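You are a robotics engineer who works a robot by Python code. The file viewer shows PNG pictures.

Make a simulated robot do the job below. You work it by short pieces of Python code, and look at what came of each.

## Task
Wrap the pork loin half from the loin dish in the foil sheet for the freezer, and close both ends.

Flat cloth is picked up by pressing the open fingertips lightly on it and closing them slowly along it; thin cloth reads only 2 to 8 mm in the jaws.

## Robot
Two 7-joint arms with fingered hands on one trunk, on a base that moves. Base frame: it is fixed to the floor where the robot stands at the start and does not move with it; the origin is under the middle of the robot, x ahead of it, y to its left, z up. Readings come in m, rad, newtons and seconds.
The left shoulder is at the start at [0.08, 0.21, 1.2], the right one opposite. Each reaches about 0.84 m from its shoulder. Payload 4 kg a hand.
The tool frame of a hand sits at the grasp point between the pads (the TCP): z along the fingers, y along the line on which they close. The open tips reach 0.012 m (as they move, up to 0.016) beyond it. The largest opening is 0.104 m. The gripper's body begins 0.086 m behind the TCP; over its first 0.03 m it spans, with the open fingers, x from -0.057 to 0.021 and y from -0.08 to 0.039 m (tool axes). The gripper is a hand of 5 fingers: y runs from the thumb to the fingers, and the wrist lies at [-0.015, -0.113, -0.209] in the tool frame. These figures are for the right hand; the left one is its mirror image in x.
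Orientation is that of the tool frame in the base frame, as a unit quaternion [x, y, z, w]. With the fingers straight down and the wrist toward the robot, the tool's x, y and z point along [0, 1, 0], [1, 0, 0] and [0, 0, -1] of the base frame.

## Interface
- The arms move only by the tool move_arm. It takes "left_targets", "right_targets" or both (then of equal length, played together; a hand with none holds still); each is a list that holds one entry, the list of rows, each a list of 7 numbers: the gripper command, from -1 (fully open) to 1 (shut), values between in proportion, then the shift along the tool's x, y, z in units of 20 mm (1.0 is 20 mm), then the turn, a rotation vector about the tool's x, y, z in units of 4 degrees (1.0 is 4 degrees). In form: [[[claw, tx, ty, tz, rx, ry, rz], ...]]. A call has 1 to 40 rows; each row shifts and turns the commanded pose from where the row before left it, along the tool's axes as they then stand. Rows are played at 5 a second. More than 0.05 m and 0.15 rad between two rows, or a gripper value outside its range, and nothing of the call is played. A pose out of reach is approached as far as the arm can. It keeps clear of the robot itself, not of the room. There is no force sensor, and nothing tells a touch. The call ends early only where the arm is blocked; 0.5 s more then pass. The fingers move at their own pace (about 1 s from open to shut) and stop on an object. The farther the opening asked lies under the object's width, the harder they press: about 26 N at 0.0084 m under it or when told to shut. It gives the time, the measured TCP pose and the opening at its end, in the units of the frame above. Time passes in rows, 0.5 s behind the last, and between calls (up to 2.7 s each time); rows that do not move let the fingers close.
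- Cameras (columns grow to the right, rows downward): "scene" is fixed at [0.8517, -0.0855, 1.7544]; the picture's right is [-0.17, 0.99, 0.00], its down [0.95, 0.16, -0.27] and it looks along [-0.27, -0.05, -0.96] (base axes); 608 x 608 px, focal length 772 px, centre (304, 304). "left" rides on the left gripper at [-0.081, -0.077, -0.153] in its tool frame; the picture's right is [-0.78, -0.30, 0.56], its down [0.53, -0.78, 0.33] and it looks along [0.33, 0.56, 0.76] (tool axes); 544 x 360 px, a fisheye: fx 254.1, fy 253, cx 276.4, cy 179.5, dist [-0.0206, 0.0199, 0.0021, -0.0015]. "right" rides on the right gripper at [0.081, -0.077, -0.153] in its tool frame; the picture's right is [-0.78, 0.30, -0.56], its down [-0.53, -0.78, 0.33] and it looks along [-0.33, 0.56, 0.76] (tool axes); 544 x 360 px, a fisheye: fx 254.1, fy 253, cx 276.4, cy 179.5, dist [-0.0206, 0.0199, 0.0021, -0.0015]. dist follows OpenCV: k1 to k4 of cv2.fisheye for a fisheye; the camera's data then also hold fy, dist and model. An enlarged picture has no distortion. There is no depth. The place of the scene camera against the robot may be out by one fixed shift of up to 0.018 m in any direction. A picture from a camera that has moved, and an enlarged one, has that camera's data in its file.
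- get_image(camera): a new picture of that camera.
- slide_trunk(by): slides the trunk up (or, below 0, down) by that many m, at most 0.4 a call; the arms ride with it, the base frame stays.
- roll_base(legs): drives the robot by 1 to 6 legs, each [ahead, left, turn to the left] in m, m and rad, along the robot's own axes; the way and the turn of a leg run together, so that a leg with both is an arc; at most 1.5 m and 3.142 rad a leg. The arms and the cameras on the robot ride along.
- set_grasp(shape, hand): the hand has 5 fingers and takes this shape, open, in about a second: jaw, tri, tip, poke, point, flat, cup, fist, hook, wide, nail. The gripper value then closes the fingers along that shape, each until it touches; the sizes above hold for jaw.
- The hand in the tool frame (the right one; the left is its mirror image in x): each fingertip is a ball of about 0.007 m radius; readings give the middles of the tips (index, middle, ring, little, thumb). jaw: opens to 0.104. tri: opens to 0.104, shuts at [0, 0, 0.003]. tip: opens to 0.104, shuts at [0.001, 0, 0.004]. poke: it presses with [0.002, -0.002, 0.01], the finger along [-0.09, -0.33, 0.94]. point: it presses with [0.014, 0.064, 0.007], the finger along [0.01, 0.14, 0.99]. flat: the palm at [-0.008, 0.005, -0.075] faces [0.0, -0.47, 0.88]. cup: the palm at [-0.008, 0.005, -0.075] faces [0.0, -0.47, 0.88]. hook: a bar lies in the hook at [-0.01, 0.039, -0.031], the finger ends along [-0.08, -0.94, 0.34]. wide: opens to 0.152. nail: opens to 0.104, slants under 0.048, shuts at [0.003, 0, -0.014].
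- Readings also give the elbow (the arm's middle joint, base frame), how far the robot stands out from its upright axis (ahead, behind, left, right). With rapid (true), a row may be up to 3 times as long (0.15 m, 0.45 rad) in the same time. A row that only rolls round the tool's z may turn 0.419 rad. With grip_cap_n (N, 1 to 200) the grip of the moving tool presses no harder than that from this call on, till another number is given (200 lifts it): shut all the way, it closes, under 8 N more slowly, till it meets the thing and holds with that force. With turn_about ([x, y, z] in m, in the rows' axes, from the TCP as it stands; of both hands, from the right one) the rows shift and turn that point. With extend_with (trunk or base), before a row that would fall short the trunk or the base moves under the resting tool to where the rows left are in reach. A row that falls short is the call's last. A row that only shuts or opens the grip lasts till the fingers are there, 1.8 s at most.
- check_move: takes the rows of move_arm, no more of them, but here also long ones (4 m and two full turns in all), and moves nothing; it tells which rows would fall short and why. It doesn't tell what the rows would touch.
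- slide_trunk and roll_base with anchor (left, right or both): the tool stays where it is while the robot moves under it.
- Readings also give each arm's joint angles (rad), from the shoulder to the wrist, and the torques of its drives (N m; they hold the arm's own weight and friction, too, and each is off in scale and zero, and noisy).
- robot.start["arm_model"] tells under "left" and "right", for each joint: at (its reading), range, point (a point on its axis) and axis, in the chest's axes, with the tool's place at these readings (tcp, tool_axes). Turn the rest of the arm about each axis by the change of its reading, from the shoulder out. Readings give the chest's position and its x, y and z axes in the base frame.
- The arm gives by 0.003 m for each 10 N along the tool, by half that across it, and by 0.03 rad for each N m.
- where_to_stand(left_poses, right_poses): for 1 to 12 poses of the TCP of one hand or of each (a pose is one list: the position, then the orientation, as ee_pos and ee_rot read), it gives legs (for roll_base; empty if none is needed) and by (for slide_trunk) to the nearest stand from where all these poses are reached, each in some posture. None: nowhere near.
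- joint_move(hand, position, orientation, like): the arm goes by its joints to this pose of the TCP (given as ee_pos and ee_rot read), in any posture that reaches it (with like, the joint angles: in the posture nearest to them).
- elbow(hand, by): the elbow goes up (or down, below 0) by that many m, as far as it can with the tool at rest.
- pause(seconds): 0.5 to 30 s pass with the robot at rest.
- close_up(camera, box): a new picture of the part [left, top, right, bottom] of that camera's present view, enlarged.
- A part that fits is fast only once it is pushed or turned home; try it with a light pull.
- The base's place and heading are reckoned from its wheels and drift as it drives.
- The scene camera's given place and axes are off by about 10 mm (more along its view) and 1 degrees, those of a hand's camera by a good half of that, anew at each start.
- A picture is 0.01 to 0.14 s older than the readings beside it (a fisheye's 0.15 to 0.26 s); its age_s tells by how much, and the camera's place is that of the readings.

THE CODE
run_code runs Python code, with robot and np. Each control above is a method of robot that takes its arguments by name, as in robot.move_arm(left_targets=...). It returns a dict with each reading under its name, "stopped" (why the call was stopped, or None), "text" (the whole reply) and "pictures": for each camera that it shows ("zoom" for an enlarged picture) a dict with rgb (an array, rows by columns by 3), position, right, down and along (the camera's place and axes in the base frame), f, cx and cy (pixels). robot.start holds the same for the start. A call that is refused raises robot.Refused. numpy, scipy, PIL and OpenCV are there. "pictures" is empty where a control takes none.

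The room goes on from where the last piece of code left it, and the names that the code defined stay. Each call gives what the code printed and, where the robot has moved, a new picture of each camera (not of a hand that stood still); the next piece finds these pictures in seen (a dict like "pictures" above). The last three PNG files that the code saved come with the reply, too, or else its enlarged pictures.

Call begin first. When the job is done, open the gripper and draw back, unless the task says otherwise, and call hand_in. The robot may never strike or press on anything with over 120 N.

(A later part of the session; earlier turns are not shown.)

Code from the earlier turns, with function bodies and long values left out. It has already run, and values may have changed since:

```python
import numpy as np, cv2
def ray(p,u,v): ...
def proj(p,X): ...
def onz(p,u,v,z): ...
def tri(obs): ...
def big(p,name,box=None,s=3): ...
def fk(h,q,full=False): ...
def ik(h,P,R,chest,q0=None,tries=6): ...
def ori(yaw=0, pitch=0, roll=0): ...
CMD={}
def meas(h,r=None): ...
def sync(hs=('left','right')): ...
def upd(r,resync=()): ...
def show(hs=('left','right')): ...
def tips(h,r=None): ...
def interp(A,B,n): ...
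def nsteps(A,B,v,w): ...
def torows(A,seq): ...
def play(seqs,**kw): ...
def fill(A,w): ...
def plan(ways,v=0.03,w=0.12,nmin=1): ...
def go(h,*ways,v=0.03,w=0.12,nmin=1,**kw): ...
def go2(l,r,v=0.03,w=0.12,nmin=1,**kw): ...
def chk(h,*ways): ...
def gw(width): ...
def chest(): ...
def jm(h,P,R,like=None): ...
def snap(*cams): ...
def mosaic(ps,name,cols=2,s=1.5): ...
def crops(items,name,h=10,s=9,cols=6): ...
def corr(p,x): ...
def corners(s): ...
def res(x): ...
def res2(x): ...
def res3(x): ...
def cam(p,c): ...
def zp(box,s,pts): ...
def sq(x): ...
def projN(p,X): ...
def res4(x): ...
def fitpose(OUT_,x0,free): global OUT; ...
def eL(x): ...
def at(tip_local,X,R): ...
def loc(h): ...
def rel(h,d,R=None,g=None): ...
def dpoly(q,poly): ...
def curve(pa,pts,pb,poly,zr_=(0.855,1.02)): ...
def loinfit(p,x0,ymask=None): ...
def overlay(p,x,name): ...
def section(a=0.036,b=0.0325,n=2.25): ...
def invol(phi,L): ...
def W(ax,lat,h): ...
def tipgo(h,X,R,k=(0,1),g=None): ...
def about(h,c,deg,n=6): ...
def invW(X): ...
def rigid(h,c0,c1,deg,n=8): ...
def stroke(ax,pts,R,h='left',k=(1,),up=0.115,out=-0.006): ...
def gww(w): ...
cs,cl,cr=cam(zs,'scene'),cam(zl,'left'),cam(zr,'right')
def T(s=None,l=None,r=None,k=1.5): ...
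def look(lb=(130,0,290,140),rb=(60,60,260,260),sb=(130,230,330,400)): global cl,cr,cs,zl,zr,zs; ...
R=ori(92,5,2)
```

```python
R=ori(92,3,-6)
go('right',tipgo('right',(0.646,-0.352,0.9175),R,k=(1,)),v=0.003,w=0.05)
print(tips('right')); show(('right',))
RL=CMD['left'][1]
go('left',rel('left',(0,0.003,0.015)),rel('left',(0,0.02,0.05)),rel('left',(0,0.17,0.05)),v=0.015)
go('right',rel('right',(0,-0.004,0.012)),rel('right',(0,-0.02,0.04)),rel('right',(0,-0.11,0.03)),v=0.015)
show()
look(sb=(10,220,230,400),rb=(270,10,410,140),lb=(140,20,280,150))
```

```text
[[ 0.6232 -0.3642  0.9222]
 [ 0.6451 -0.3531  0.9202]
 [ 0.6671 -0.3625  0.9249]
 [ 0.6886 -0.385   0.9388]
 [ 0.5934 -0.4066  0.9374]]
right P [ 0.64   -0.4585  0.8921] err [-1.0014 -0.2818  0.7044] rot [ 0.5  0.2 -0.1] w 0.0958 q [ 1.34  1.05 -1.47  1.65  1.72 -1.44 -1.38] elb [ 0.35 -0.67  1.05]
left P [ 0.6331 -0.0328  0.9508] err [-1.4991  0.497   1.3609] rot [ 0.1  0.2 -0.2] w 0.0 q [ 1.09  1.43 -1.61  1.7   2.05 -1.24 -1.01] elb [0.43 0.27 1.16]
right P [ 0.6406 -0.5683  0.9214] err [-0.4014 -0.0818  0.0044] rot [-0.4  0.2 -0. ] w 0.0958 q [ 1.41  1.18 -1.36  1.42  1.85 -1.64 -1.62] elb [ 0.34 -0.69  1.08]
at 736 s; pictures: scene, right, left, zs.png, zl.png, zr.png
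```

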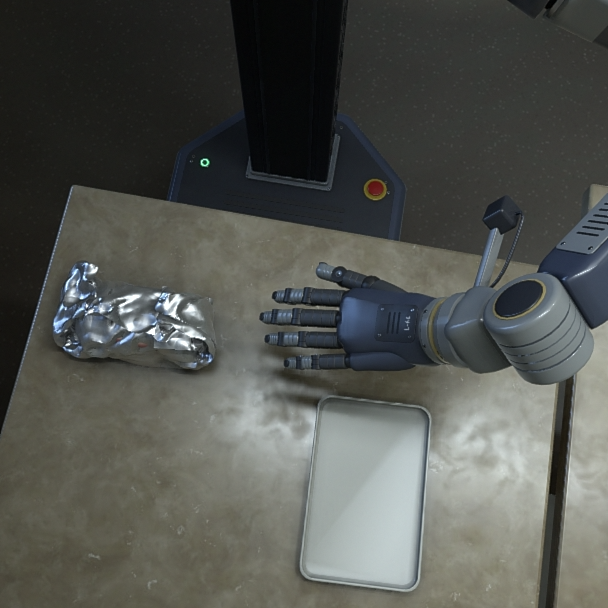

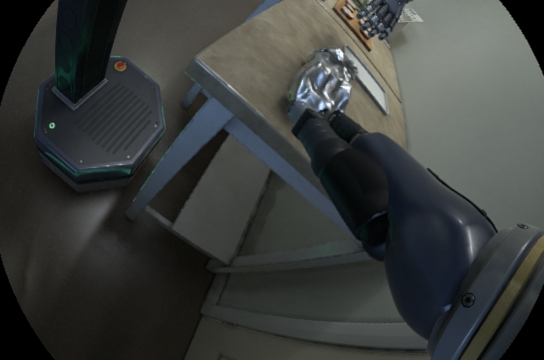

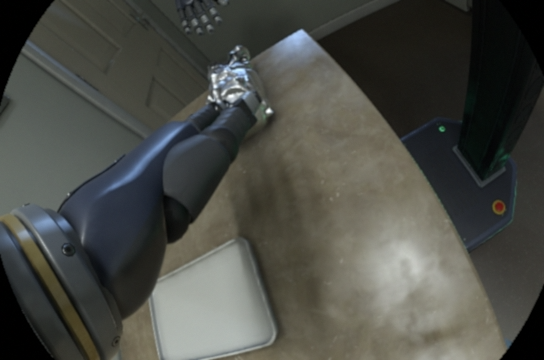

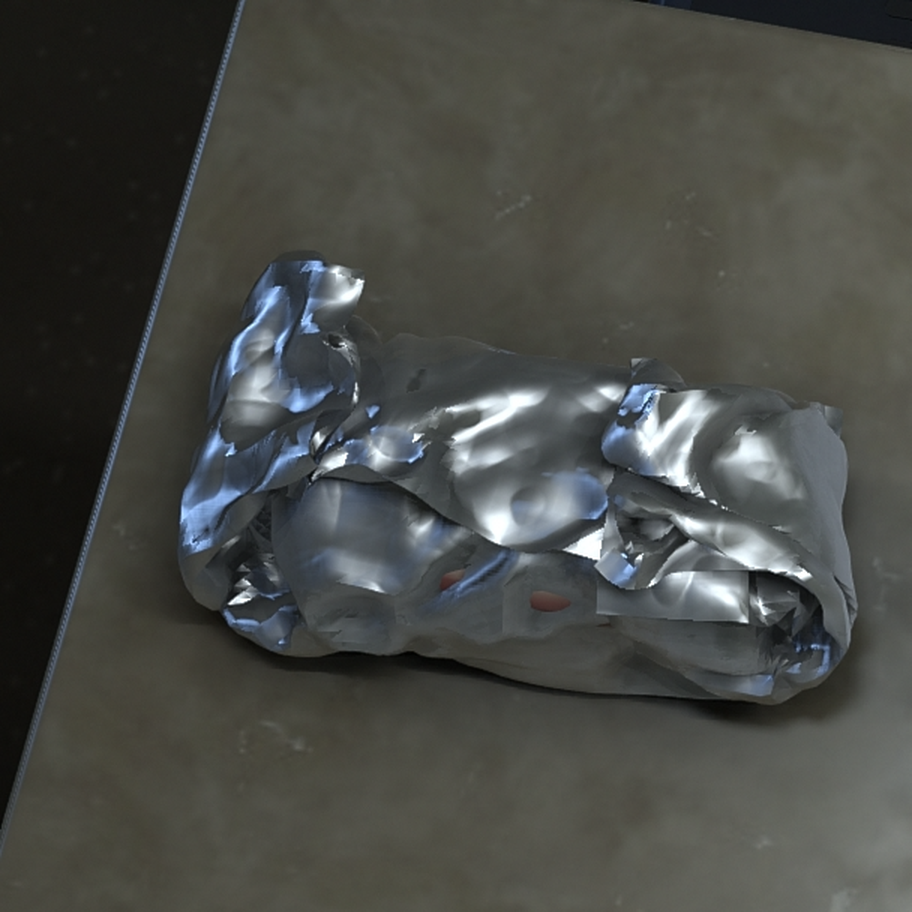

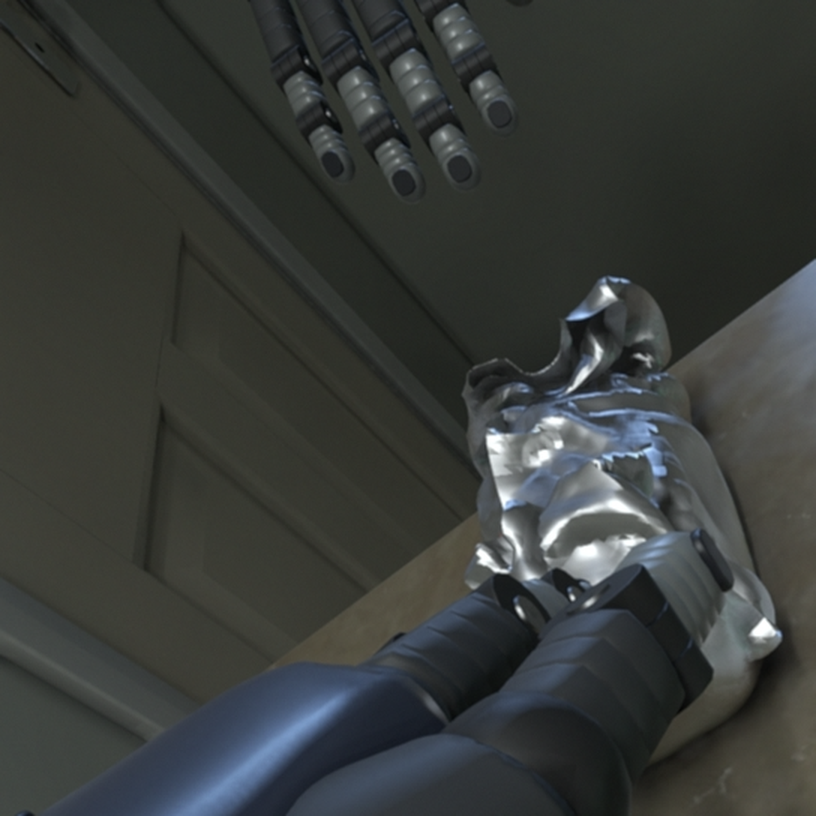

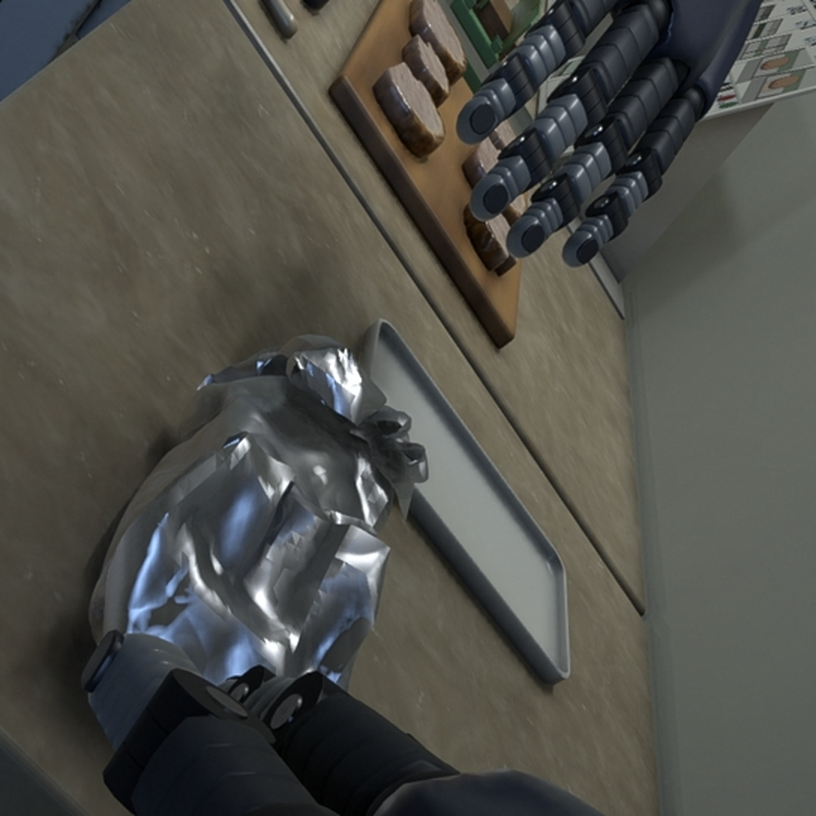

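```python
print('wing tip',T((322,260),(610,278),(240,435)))
print('wing corner',T((364,270),(562,321),(295,483)))
print('far corner',T((312,482),(468,372),(388,548)))
print('left near ear',T((842,410),(780,635),(198,387)))
print('left far corner',T((597,613),(467,583),(405,515)))
for n,(u,v,z) in dict(rend=(182,520,0.89),rendn=(212,380,0.89),lend=(848,460,0.89),lendf=(855,610,0.89),far1=(300,657,0.87),far2=(760,703,0.87),near1=(450,338,0.895),near2=(620,367,0.895),seam1=(400,487,0.92),seam2=(530,553,0.92),red=(550,600,0.905)).items(): print(n,onz(cs,u/1.5,v/1.5,z))
z=robot.close_up(camera='scene',box=[105,310,175,370])['pictures']['zoom']; big(z,'z.png',s=1.5)
```

```text
wing tip (array([ 0.6099, -0.3485,  0.9357]), [0.0028, 0.0034, 0.0027])
wing corner (array([ 0.6245, -0.3376,  0.939 ]), [0.0144, 0.006, 0.0094])
far corner (array([ 0.6671, -0.3362,  0.9435]), [0.0025, 0.0028, 0.0018])
left near ear (array([ 0.6148, -0.2133,  0.882 ]), [0.0019, 0.0013, 0.0022])
left far corner (array([ 0.6895, -0.2593,  0.928 ]), [0.0006, 0.0009, 0.0008])
rend [ 0.675  -0.3868  0.89  ]
rendn [ 0.6344 -0.3882  0.89  ]
lend [ 0.6289 -0.2084  0.89  ]
lendf [ 0.6704 -0.1985  0.89  ]
far1 [ 0.7044 -0.352   0.87  ]
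far2 [ 0.6968 -0.2225  0.87  ]
near1 [ 0.6131 -0.3238  0.895 ]
near2 [ 0.6138 -0.2753  0.895 ]
seam1 [ 0.6624 -0.3207  0.92  ]
seam2 [ 0.6746 -0.2826  0.92  ]
red [ 0.6836 -0.2782  0.905 ]
at 736 s; pictures: z.png
```

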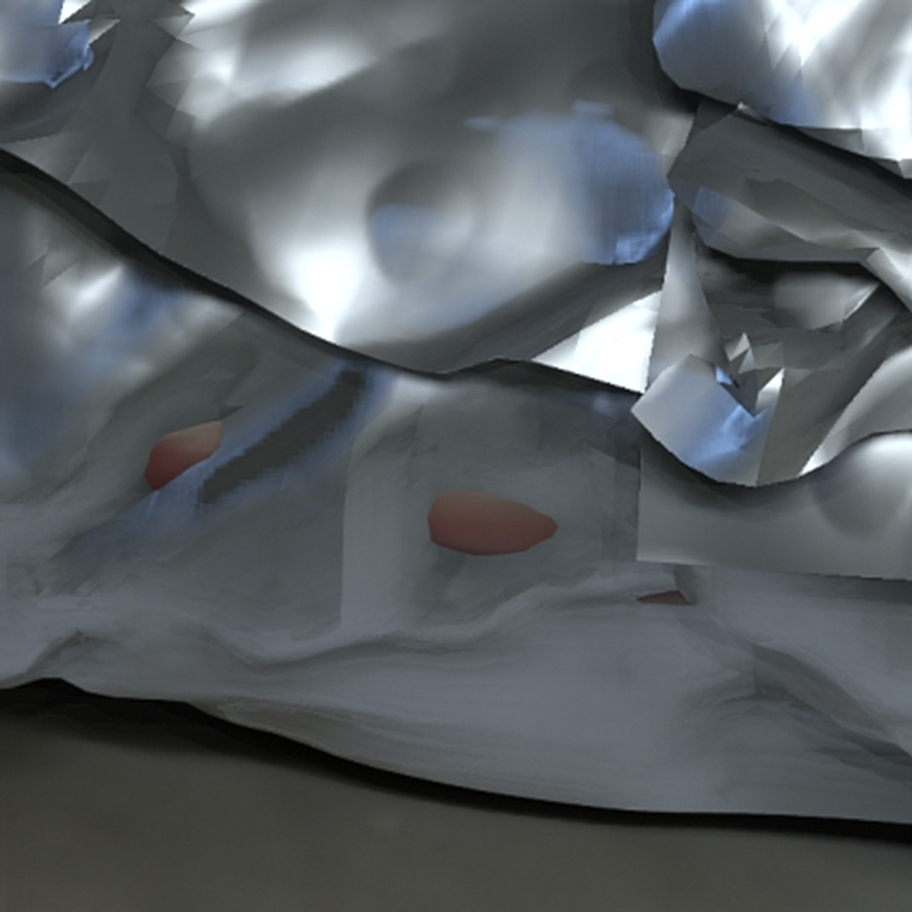

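```python
RL=ori(-89,4,-3); RR=ori(91,4,0)
go2([tipgo('left',(0.652,-0.16,0.93),RL,k=(1,)),tipgo('left',(0.652,-0.185,0.888),RL,k=(1,))],
    [tipgo('right',(0.655,-0.44,0.92),RR,k=(1,)),tipgo('right',(0.655,-0.408,0.892),RR,k=(1,))],v=0.015)
go2([tipgo('left',(0.652,-0.203,0.888),RL,k=(1,))],[tipgo('right',(0.655,-0.378,0.892),RR,k=(1,))],v=0.004)
show(); print(tips('left'),tips('right'))
look(sb=(10,220,260,400),rb=(270,10,410,140),lb=(140,20,280,150))
```

```text
left P [ 0.6379 -0.0986  0.861 ] err [-0.2144  0.6926  0.5129] rot [0.1 0.4 0.1] w 0.0 q [ 0.96  1.23 -1.78  1.66  1.84 -1.   -1.02] elb [0.46 0.25 1.1 ]
right P [ 0.6456 -0.483   0.8637] err [-0.2348  0.214  -0.8059] rot [-0.2 -0.  -0.4] w 0.0958 q [ 1.29  1.05 -1.49  1.47  1.75 -1.49 -1.45] elb [ 0.37 -0.67  1.05]
[[ 0.6298 -0.1936  0.8929]
 [ 0.6515 -0.2031  0.8857]
 [ 0.6726 -0.1947  0.8902]
 [ 0.6961 -0.1699  0.8989]
 [ 0.6019 -0.1521  0.9144]] [[ 0.6339 -0.3893  0.8949]
 [ 0.6546 -0.3793  0.8916]
 [ 0.6774 -0.3876  0.8939]
 [ 0.6999 -0.4106  0.9055]
 [ 0.6047 -0.4305  0.9136]]
at 742 s; pictures: scene, right, left, zs.png, zl.png, zr.png
```

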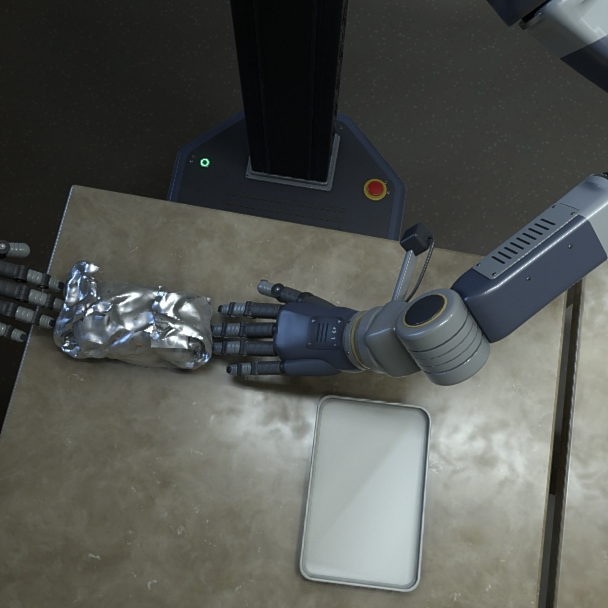

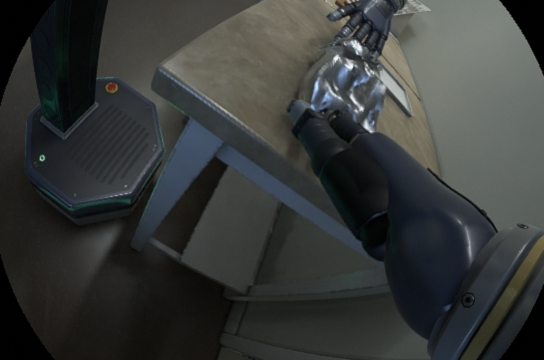

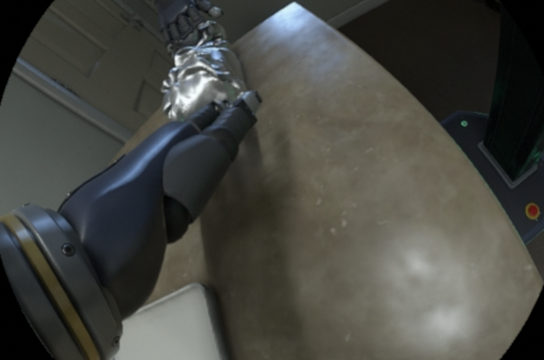

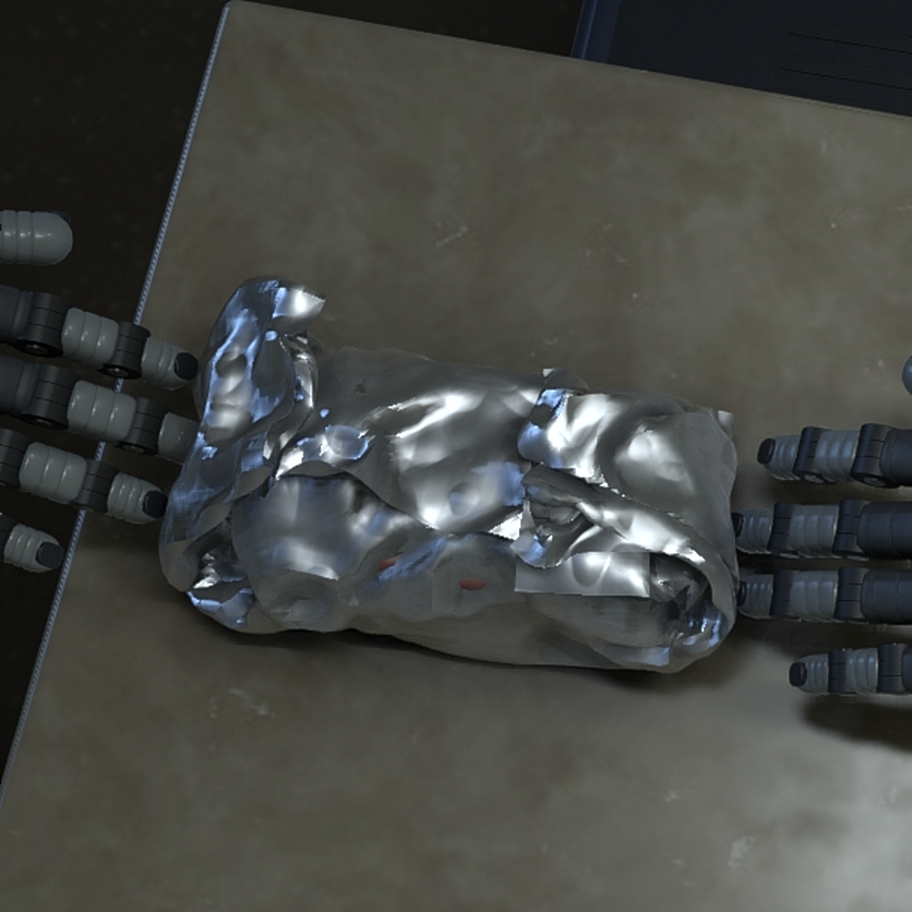

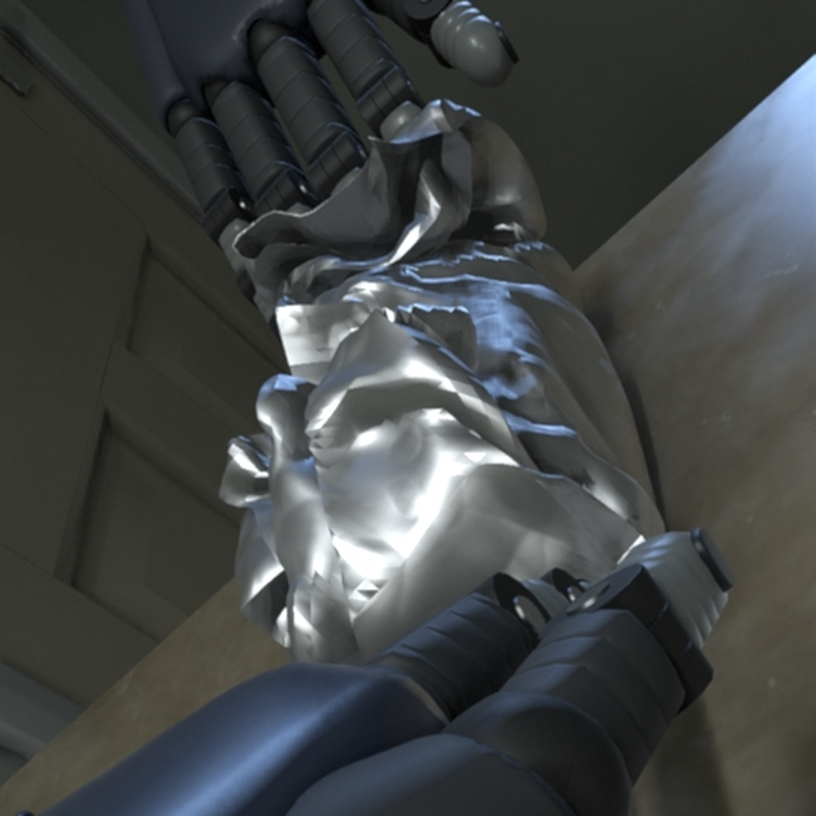

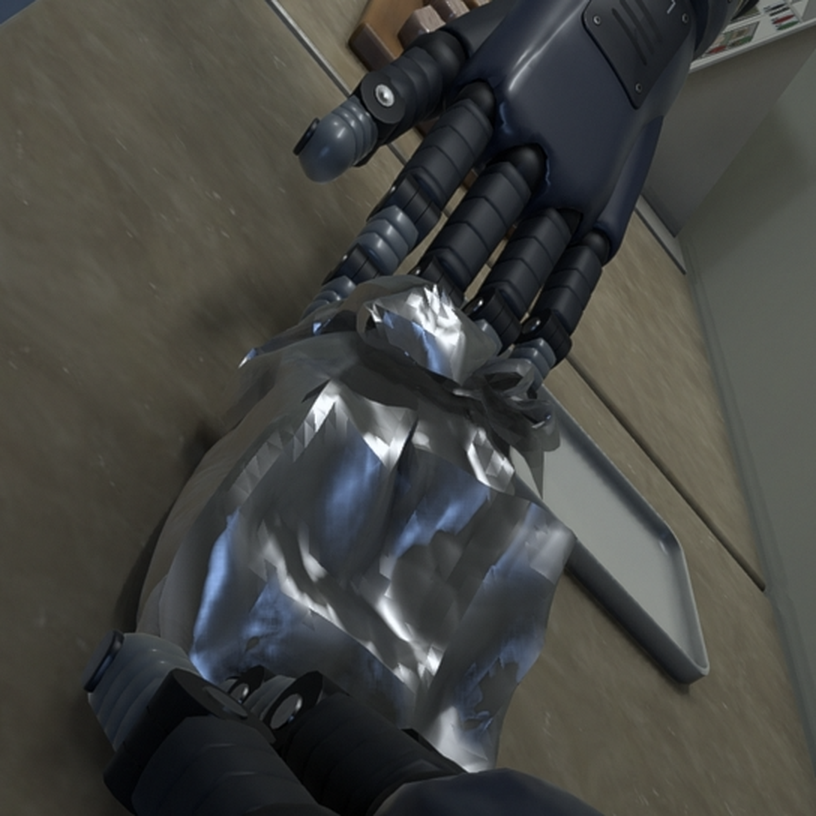

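```python
go2([rel('left',(0,-0.002,0))],[rel('right',(0,0.006,0))],v=0.002)
print(tips('left')[:3],tips('right')[:3]); show()
go2([rel('left',(0,0.05,0))],[rel('right',(0,0.05,0))],v=0.005)
show(); print(tips('left')[:3],tips('right')[:3])
look(sb=(50,220,300,400),rb=(270,10,410,140),lb=(140,20,280,150))
```

```text
[[ 0.631  -0.1973  0.8933]
 [ 0.6533 -0.2028  0.8828]
 [ 0.6739 -0.1982  0.8907]] [[ 0.6323 -0.3835  0.8962]
 [ 0.6528 -0.3742  0.89  ]
 [ 0.6758 -0.3818  0.8952]]
left P [ 0.639  -0.1022  0.8614] err [ 0.8856 -0.9074  0.9129] rot [0.1 0.3 0.2] w 0.0 q [ 0.95  1.23 -1.77  1.66  1.84 -0.99 -1.01] elb [0.46 0.25 1.1 ]
right P [ 0.644  -0.4772  0.865 ] err [-1.8348  0.014   0.4941] rot [-0.2 -0.  -0.4] w 0.0958 q [ 1.29  1.05 -1.49  1.48  1.74 -1.49 -1.43] elb [ 0.37 -0.67  1.05]
left P [ 0.6391 -0.051   0.8635] err [0.9856 0.2926 3.0129] rot [0.1 0.3 0.2] w 0.0 q [ 1.08  1.23 -1.76  1.63  1.89 -1.08 -1.15] elb [0.43 0.26 1.1 ]
right P [ 0.6462 -0.4278  0.8648] err [ 0.3652 -0.586   0.2941] rot [-0.2 -0.1 -0.4] w 0.0958 q [ 1.23  1.02 -1.52  1.57  1.7  -1.4  -1.31] elb [ 0.38 -0.66  1.04]
[[ 0.6311 -0.1461  0.8954]
 [ 0.6534 -0.1516  0.8849]
 [ 0.674  -0.147   0.8928]] [[ 0.6344 -0.3341  0.8959]
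 [ 0.6553 -0.323   0.8917]
 [ 0.6777 -0.3323  0.8949]]
at 747 s; pictures: scene, right, left, zs.png, zl.png, zr.png
```

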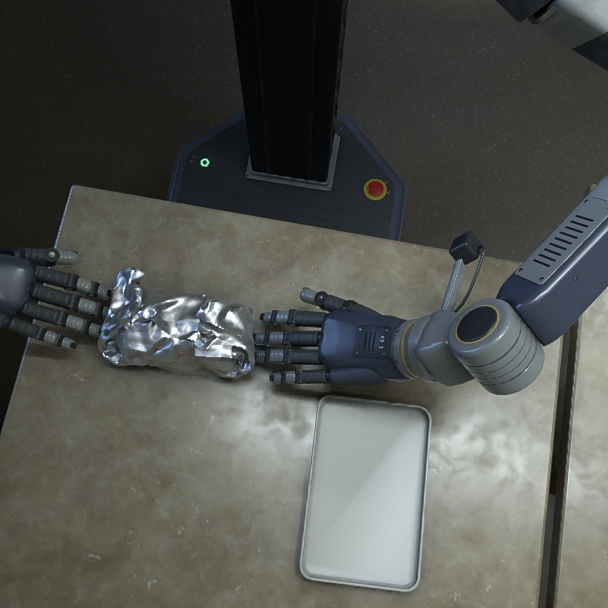

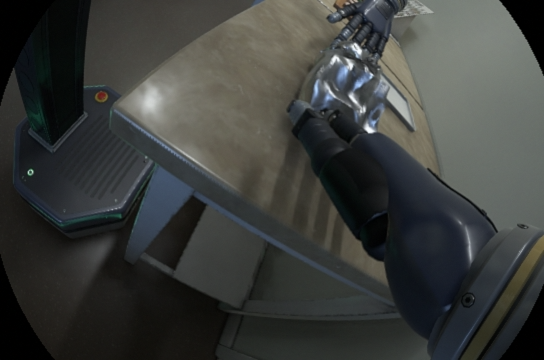

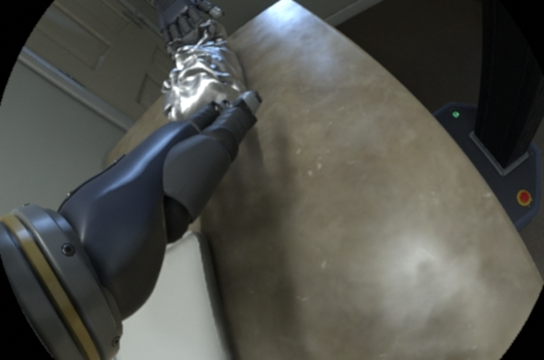

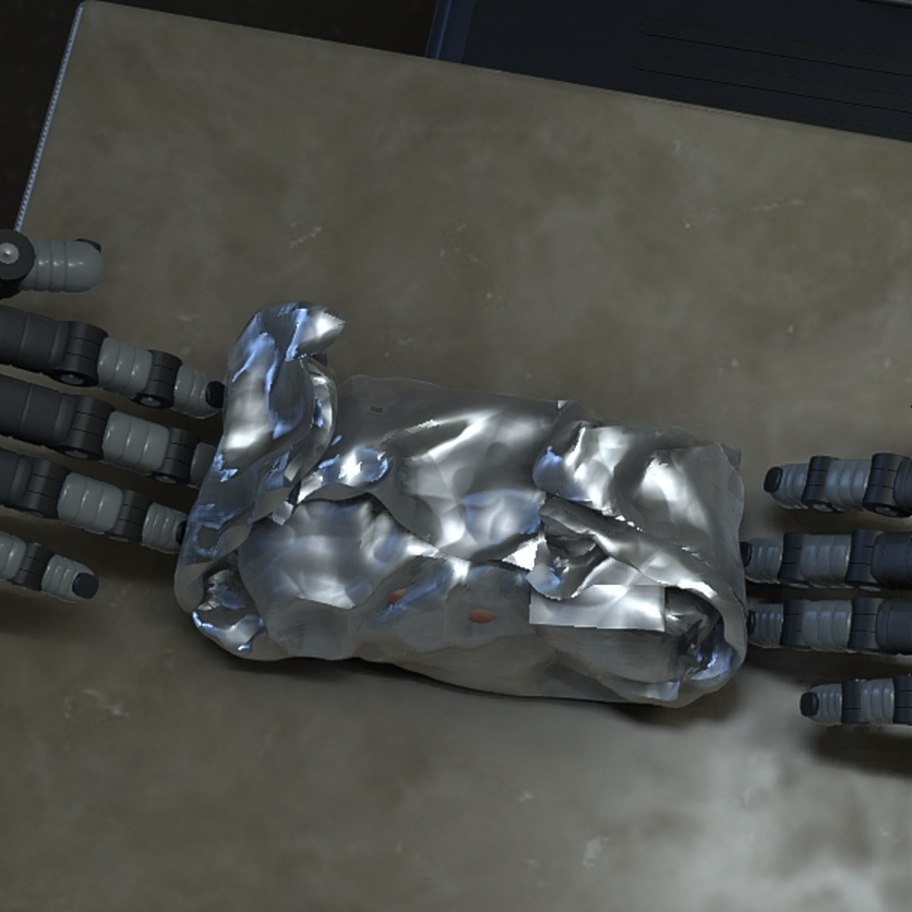

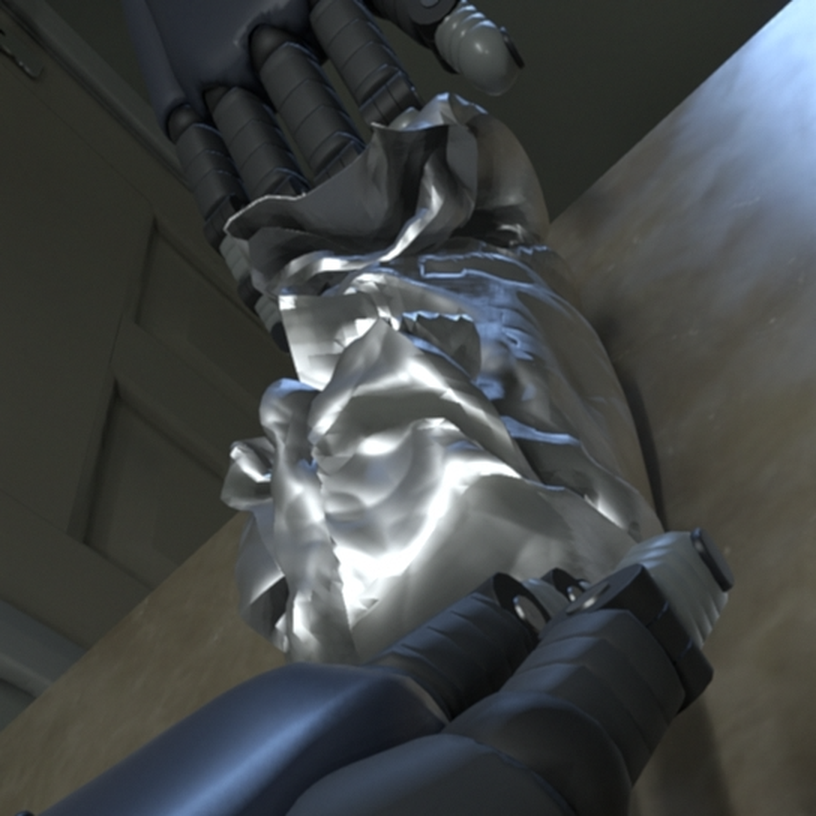

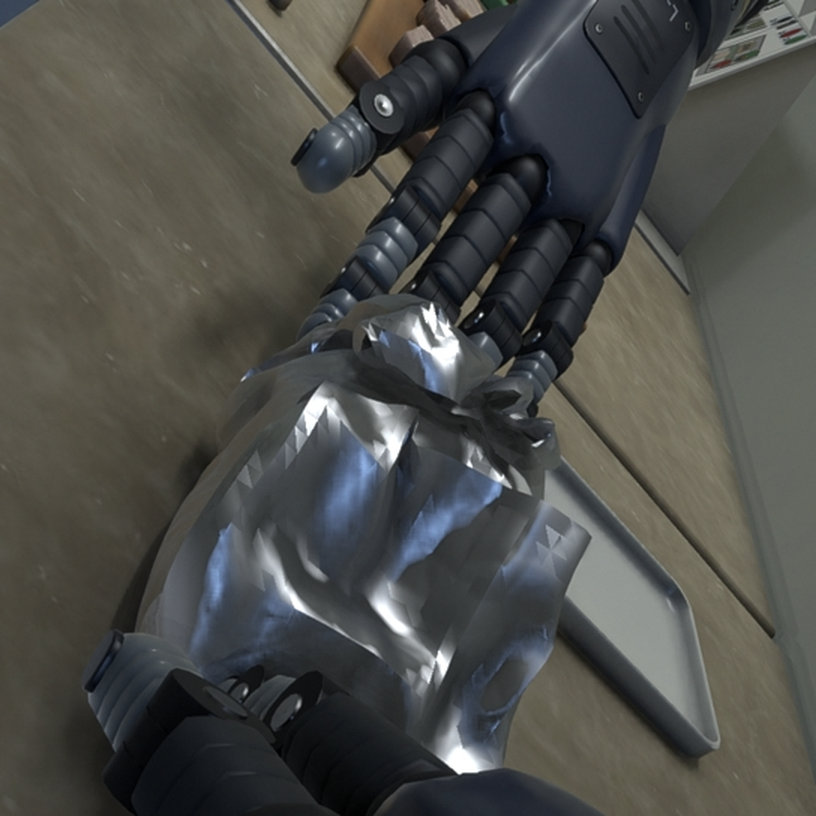

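```python
go('left',rel('left',(0,0.002,0)),nmin=1)
RR=ori(91,14,-3)
go('right',tipgo('right',(0.654,-0.342,0.897),CMD['right'][1],k=(1,)),tipgo('right',(0.648,-0.338,0.928),RR,k=(1,)),v=0.01)
go('right',*[tipgo('right',p,RR,k=(1,)) for p in [(0.648,-0.31,0.934),(0.648,-0.28,0.932),(0.648,-0.274,0.921)]],v=0.005)
show(); print(tips('left')[:3],tips('right'))
look(sb=(50,220,300,400),rb=(270,10,410,140),lb=(140,0,280,130))
```

```text
left P [ 0.6384 -0.0509  0.8627] err [ 0.2856 -1.6074  2.2129] rot [0.1 0.3 0.2] w 0.0 q [ 1.08  1.23 -1.76  1.63  1.89 -1.09 -1.15] elb [0.43 0.26 1.1 ]
right P [ 0.6385 -0.3717  0.8763] err [-0.9493  0.2432  0.4609] rot [ 0.   0.  -0.3] w 0.0958 q [ 1.26  0.91 -1.52  1.65  1.75 -1.33 -1.32] elb [ 0.37 -0.65  1.01]
[[ 0.6304 -0.146   0.8946]
 [ 0.6527 -0.1515  0.8841]
 [ 0.6733 -0.1469  0.892 ]] [[ 0.6251 -0.2841  0.9225]
 [ 0.6476 -0.2738  0.9215]
 [ 0.6694 -0.2829  0.9249]
 [ 0.6907 -0.3084  0.9329]
 [ 0.5952 -0.3285  0.9327]]
at 753 s; pictures: scene, right, zs.png, zl.png, zr.png
```

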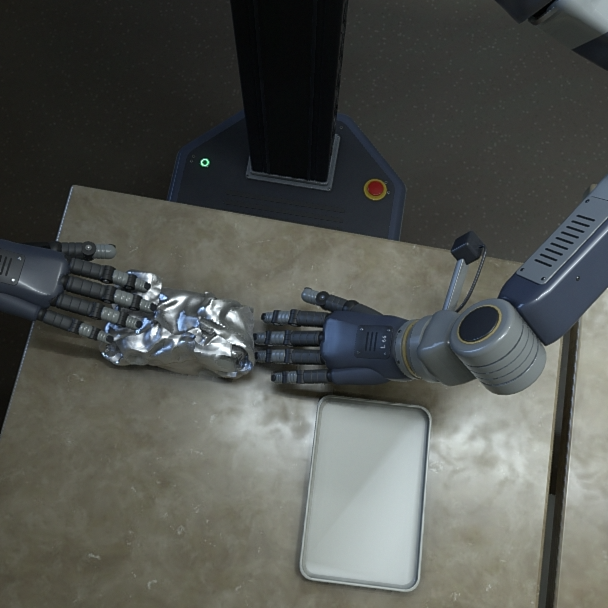

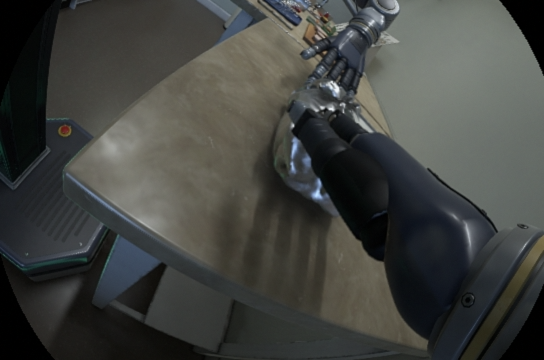

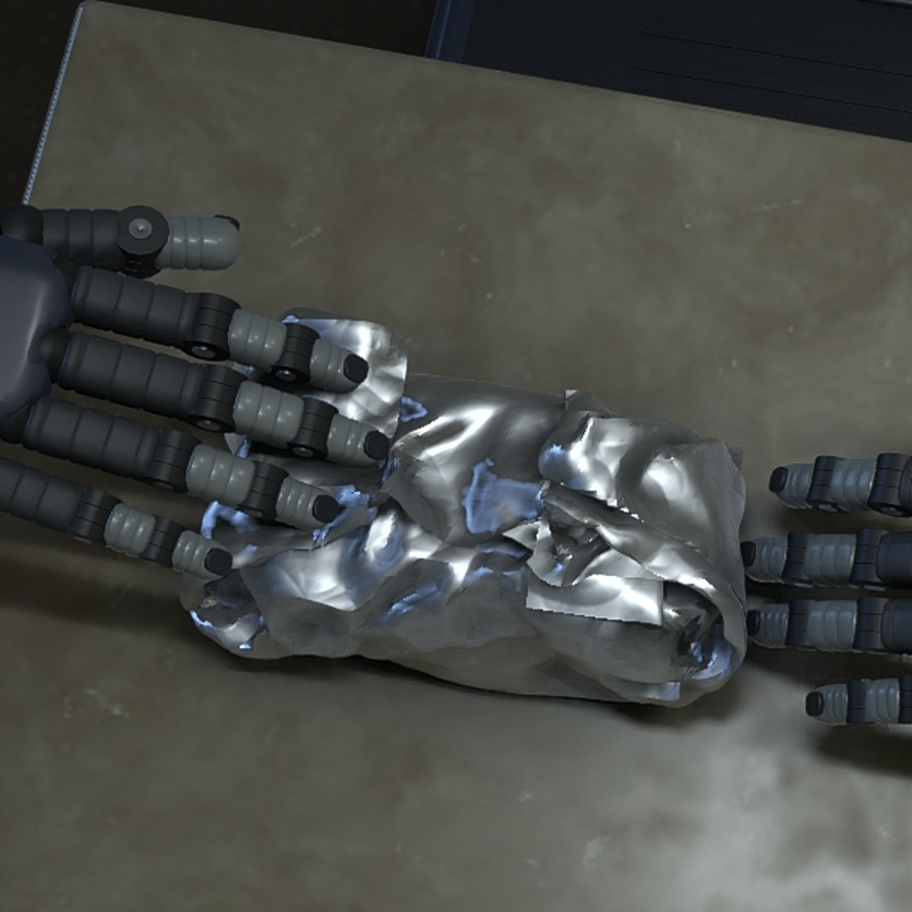

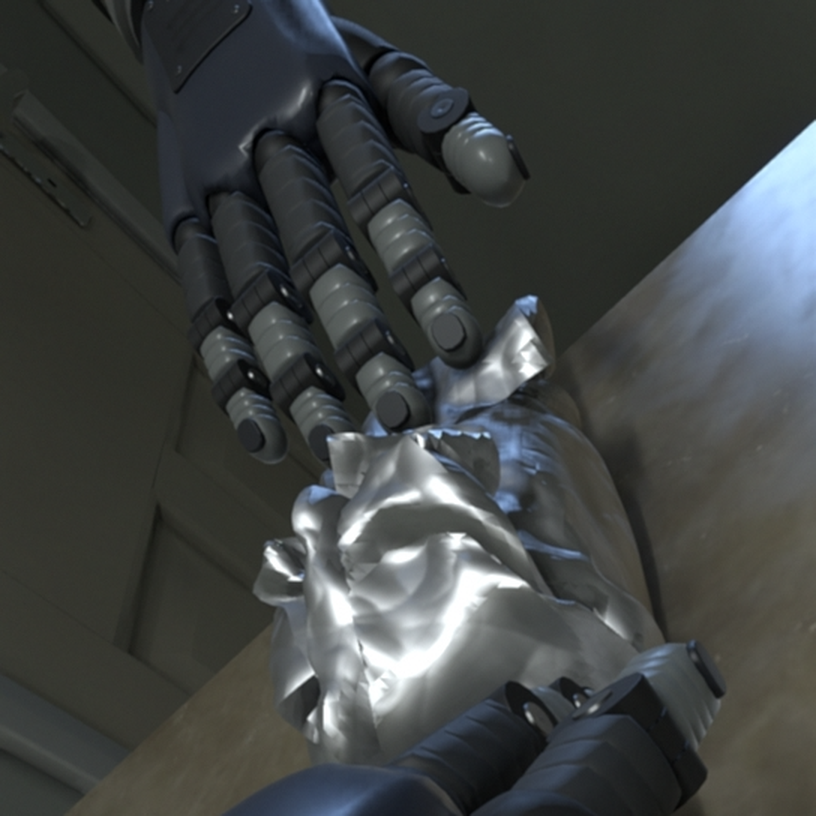

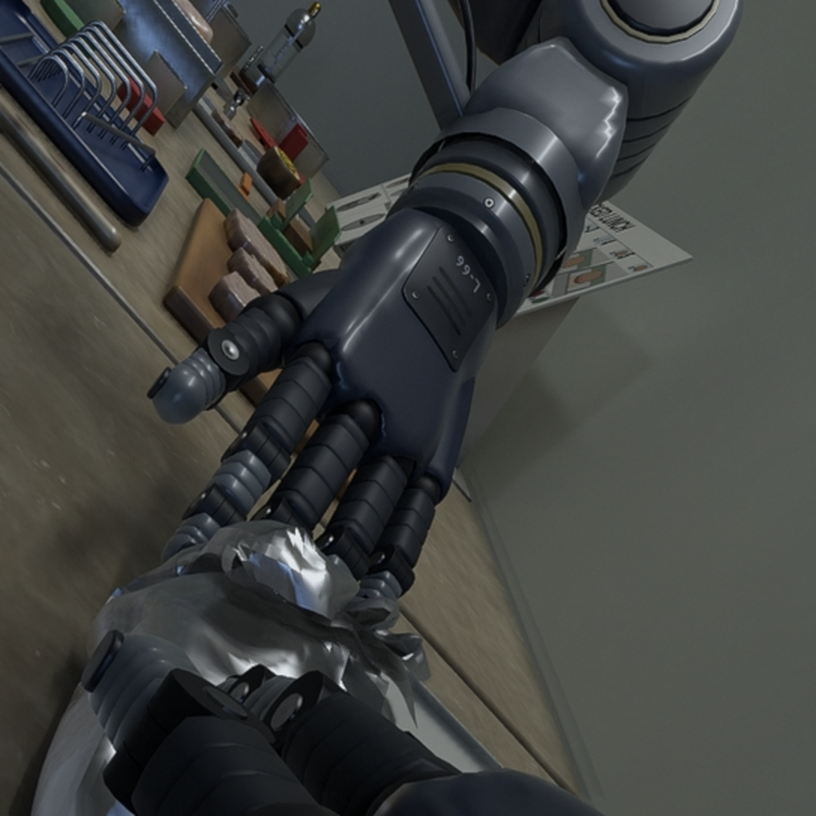

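```python
RR=ori(91,14,-3); R2=ori(91,12,-28)
go('right',tipgo('right',(0.646,-0.276,0.931),RR,k=(1,)),tipgo('right',(0.630,-0.277,0.929),R2,k=(1,)),v=0.006,w=0.08)
go('right',tipgo('right',(0.629,-0.277,0.912),R2,k=(1,)),v=0.004)
print(tips('right')); show(('right',))
look(sb=(50,220,300,400),rb=(270,10,410,140),lb=(140,0,280,130))
```

```text
[[ 0.6075 -0.2832  0.9075]
 [ 0.6301 -0.2744  0.9132]
 [ 0.6468 -0.2858  0.9275]
 [ 0.6605 -0.3125  0.9442]
 [ 0.5718 -0.3242  0.905 ]]
right P [ 0.6297 -0.3738  0.8718] err [-0.0792  0.1091 -0.2324] rot [-0.1  0.2 -0.3] w 0.0958 q [ 1.72  0.73 -1.78  1.95  1.48 -1.1  -1.57] elb [ 0.27 -0.61  0.98]
at 757 s; pictures: scene, right, zs.png, zl.png, zr.png
```

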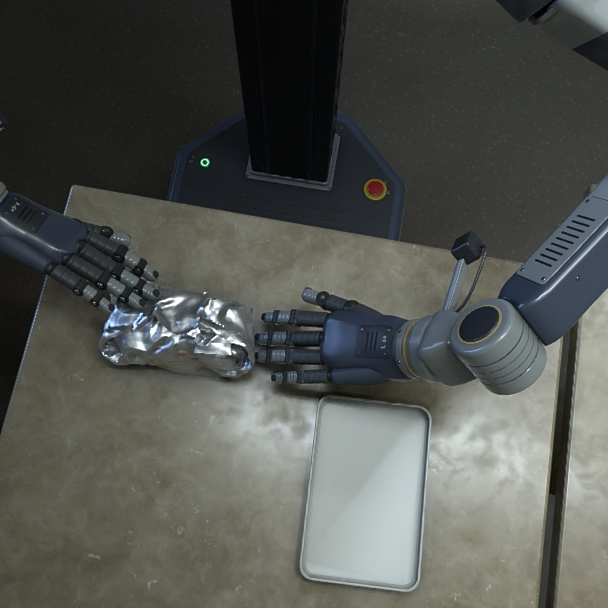

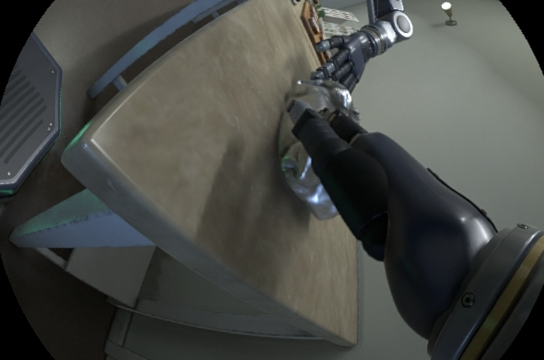

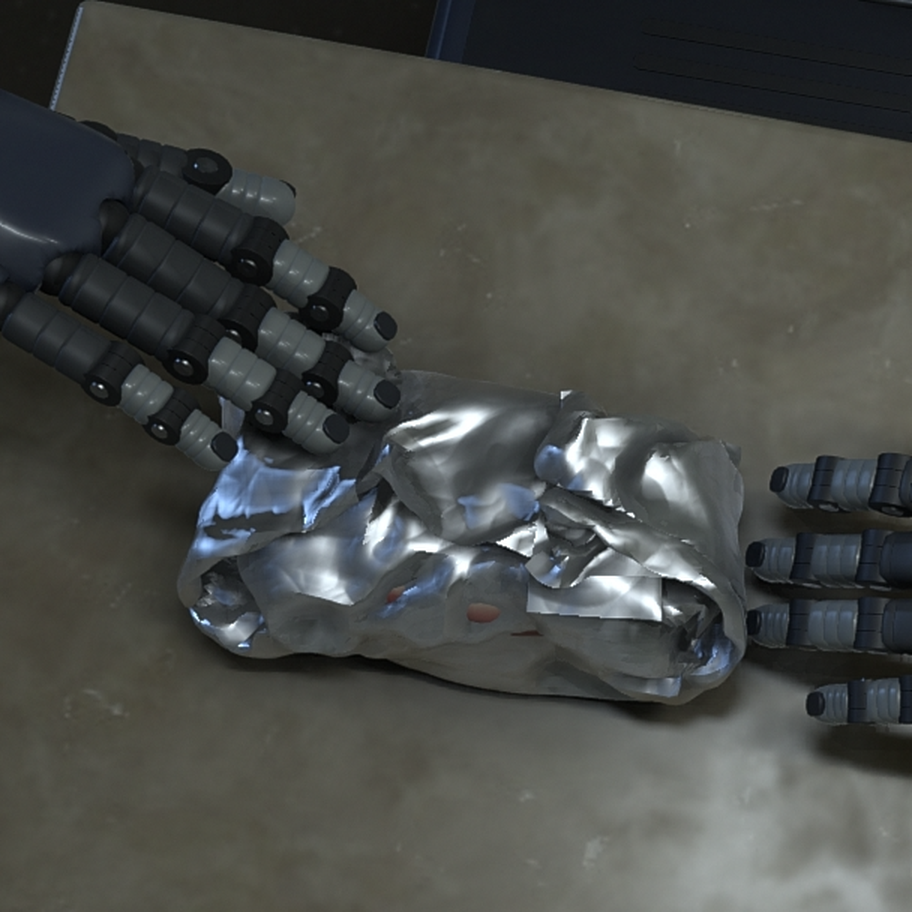

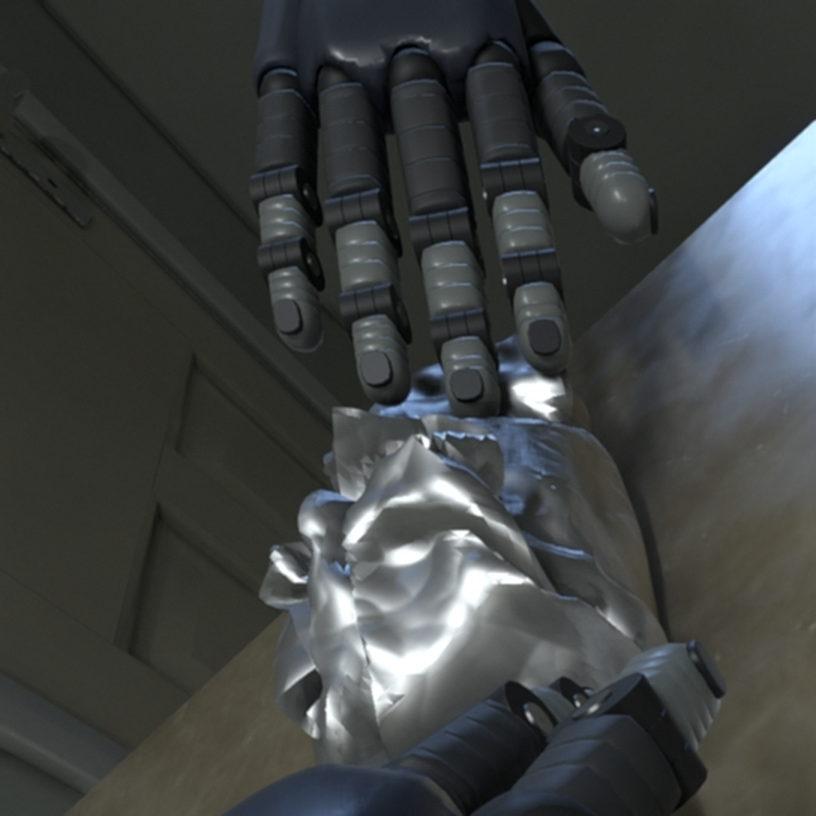

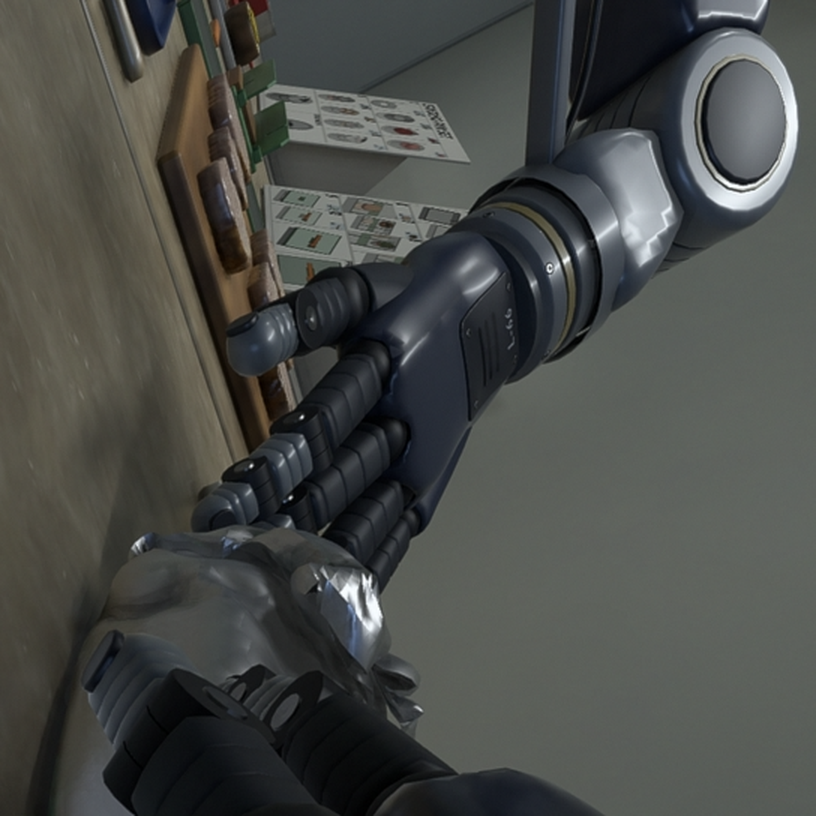

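```python
R2=ori(91,6,-22); R3=ori(91,4,0); R4=ori(91,6,16)
def dab(h,X,R,up=0.014,back=0.0,v=0.004):
    X=np.array(X,float)
    go(h,tipgo(h,X+[0,back,up],R,k=(1,)),v=0.008,w=0.1)
    go(h,tipgo(h,X,R,k=(1,)),v=v)
    t=tips(h); print(X,'->',t[1].round(4),'idx',t[0].round(3),'ring',t[2].round(3))
    go(h,tipgo(h,X+[0,back,up],R,k=(1,)),v=0.008)
go('right',rel('right',(-0.002,-0.002,0.014)),v=0.007)
dab('right',(0.632,-0.297,0.910),R2,up=0.018,back=-0.006)
dab('right',(0.650,-0.298,0.917),R3,back=-0.006)
dab('right',(0.664,-0.280,0.917),R4,up=0.02,back=-0.006)
go('right',rel('right',(0,-0.02,0.03)),rel('right',(0,-0.14,0.03)),v=0.015)
go('right',tipgo('right',(0.66,-0.42,0.965),ori(90,4,0),k=(1,)),v=0.015)
look(sb=(50,220,300,400),rb=(270,10,410,140),lb=(140,0,280,130))
```

```text
[ 0.632 -0.297  0.91 ] -> [ 0.6279 -0.2927  0.9134] idx [ 0.605 -0.303  0.91 ] ring [ 0.646 -0.303  0.926]
[ 0.65  -0.298  0.917] -> [ 0.6495 -0.2973  0.9206] idx [ 0.627 -0.309  0.923] ring [ 0.671 -0.307  0.923]
[ 0.664 -0.28   0.917] -> [ 0.6654 -0.2789  0.923 ] idx [ 0.645 -0.291  0.929] ring [ 0.688 -0.288  0.917]
at 775 s; pictures: scene, right, zs.png, zl.png, zr.png
```

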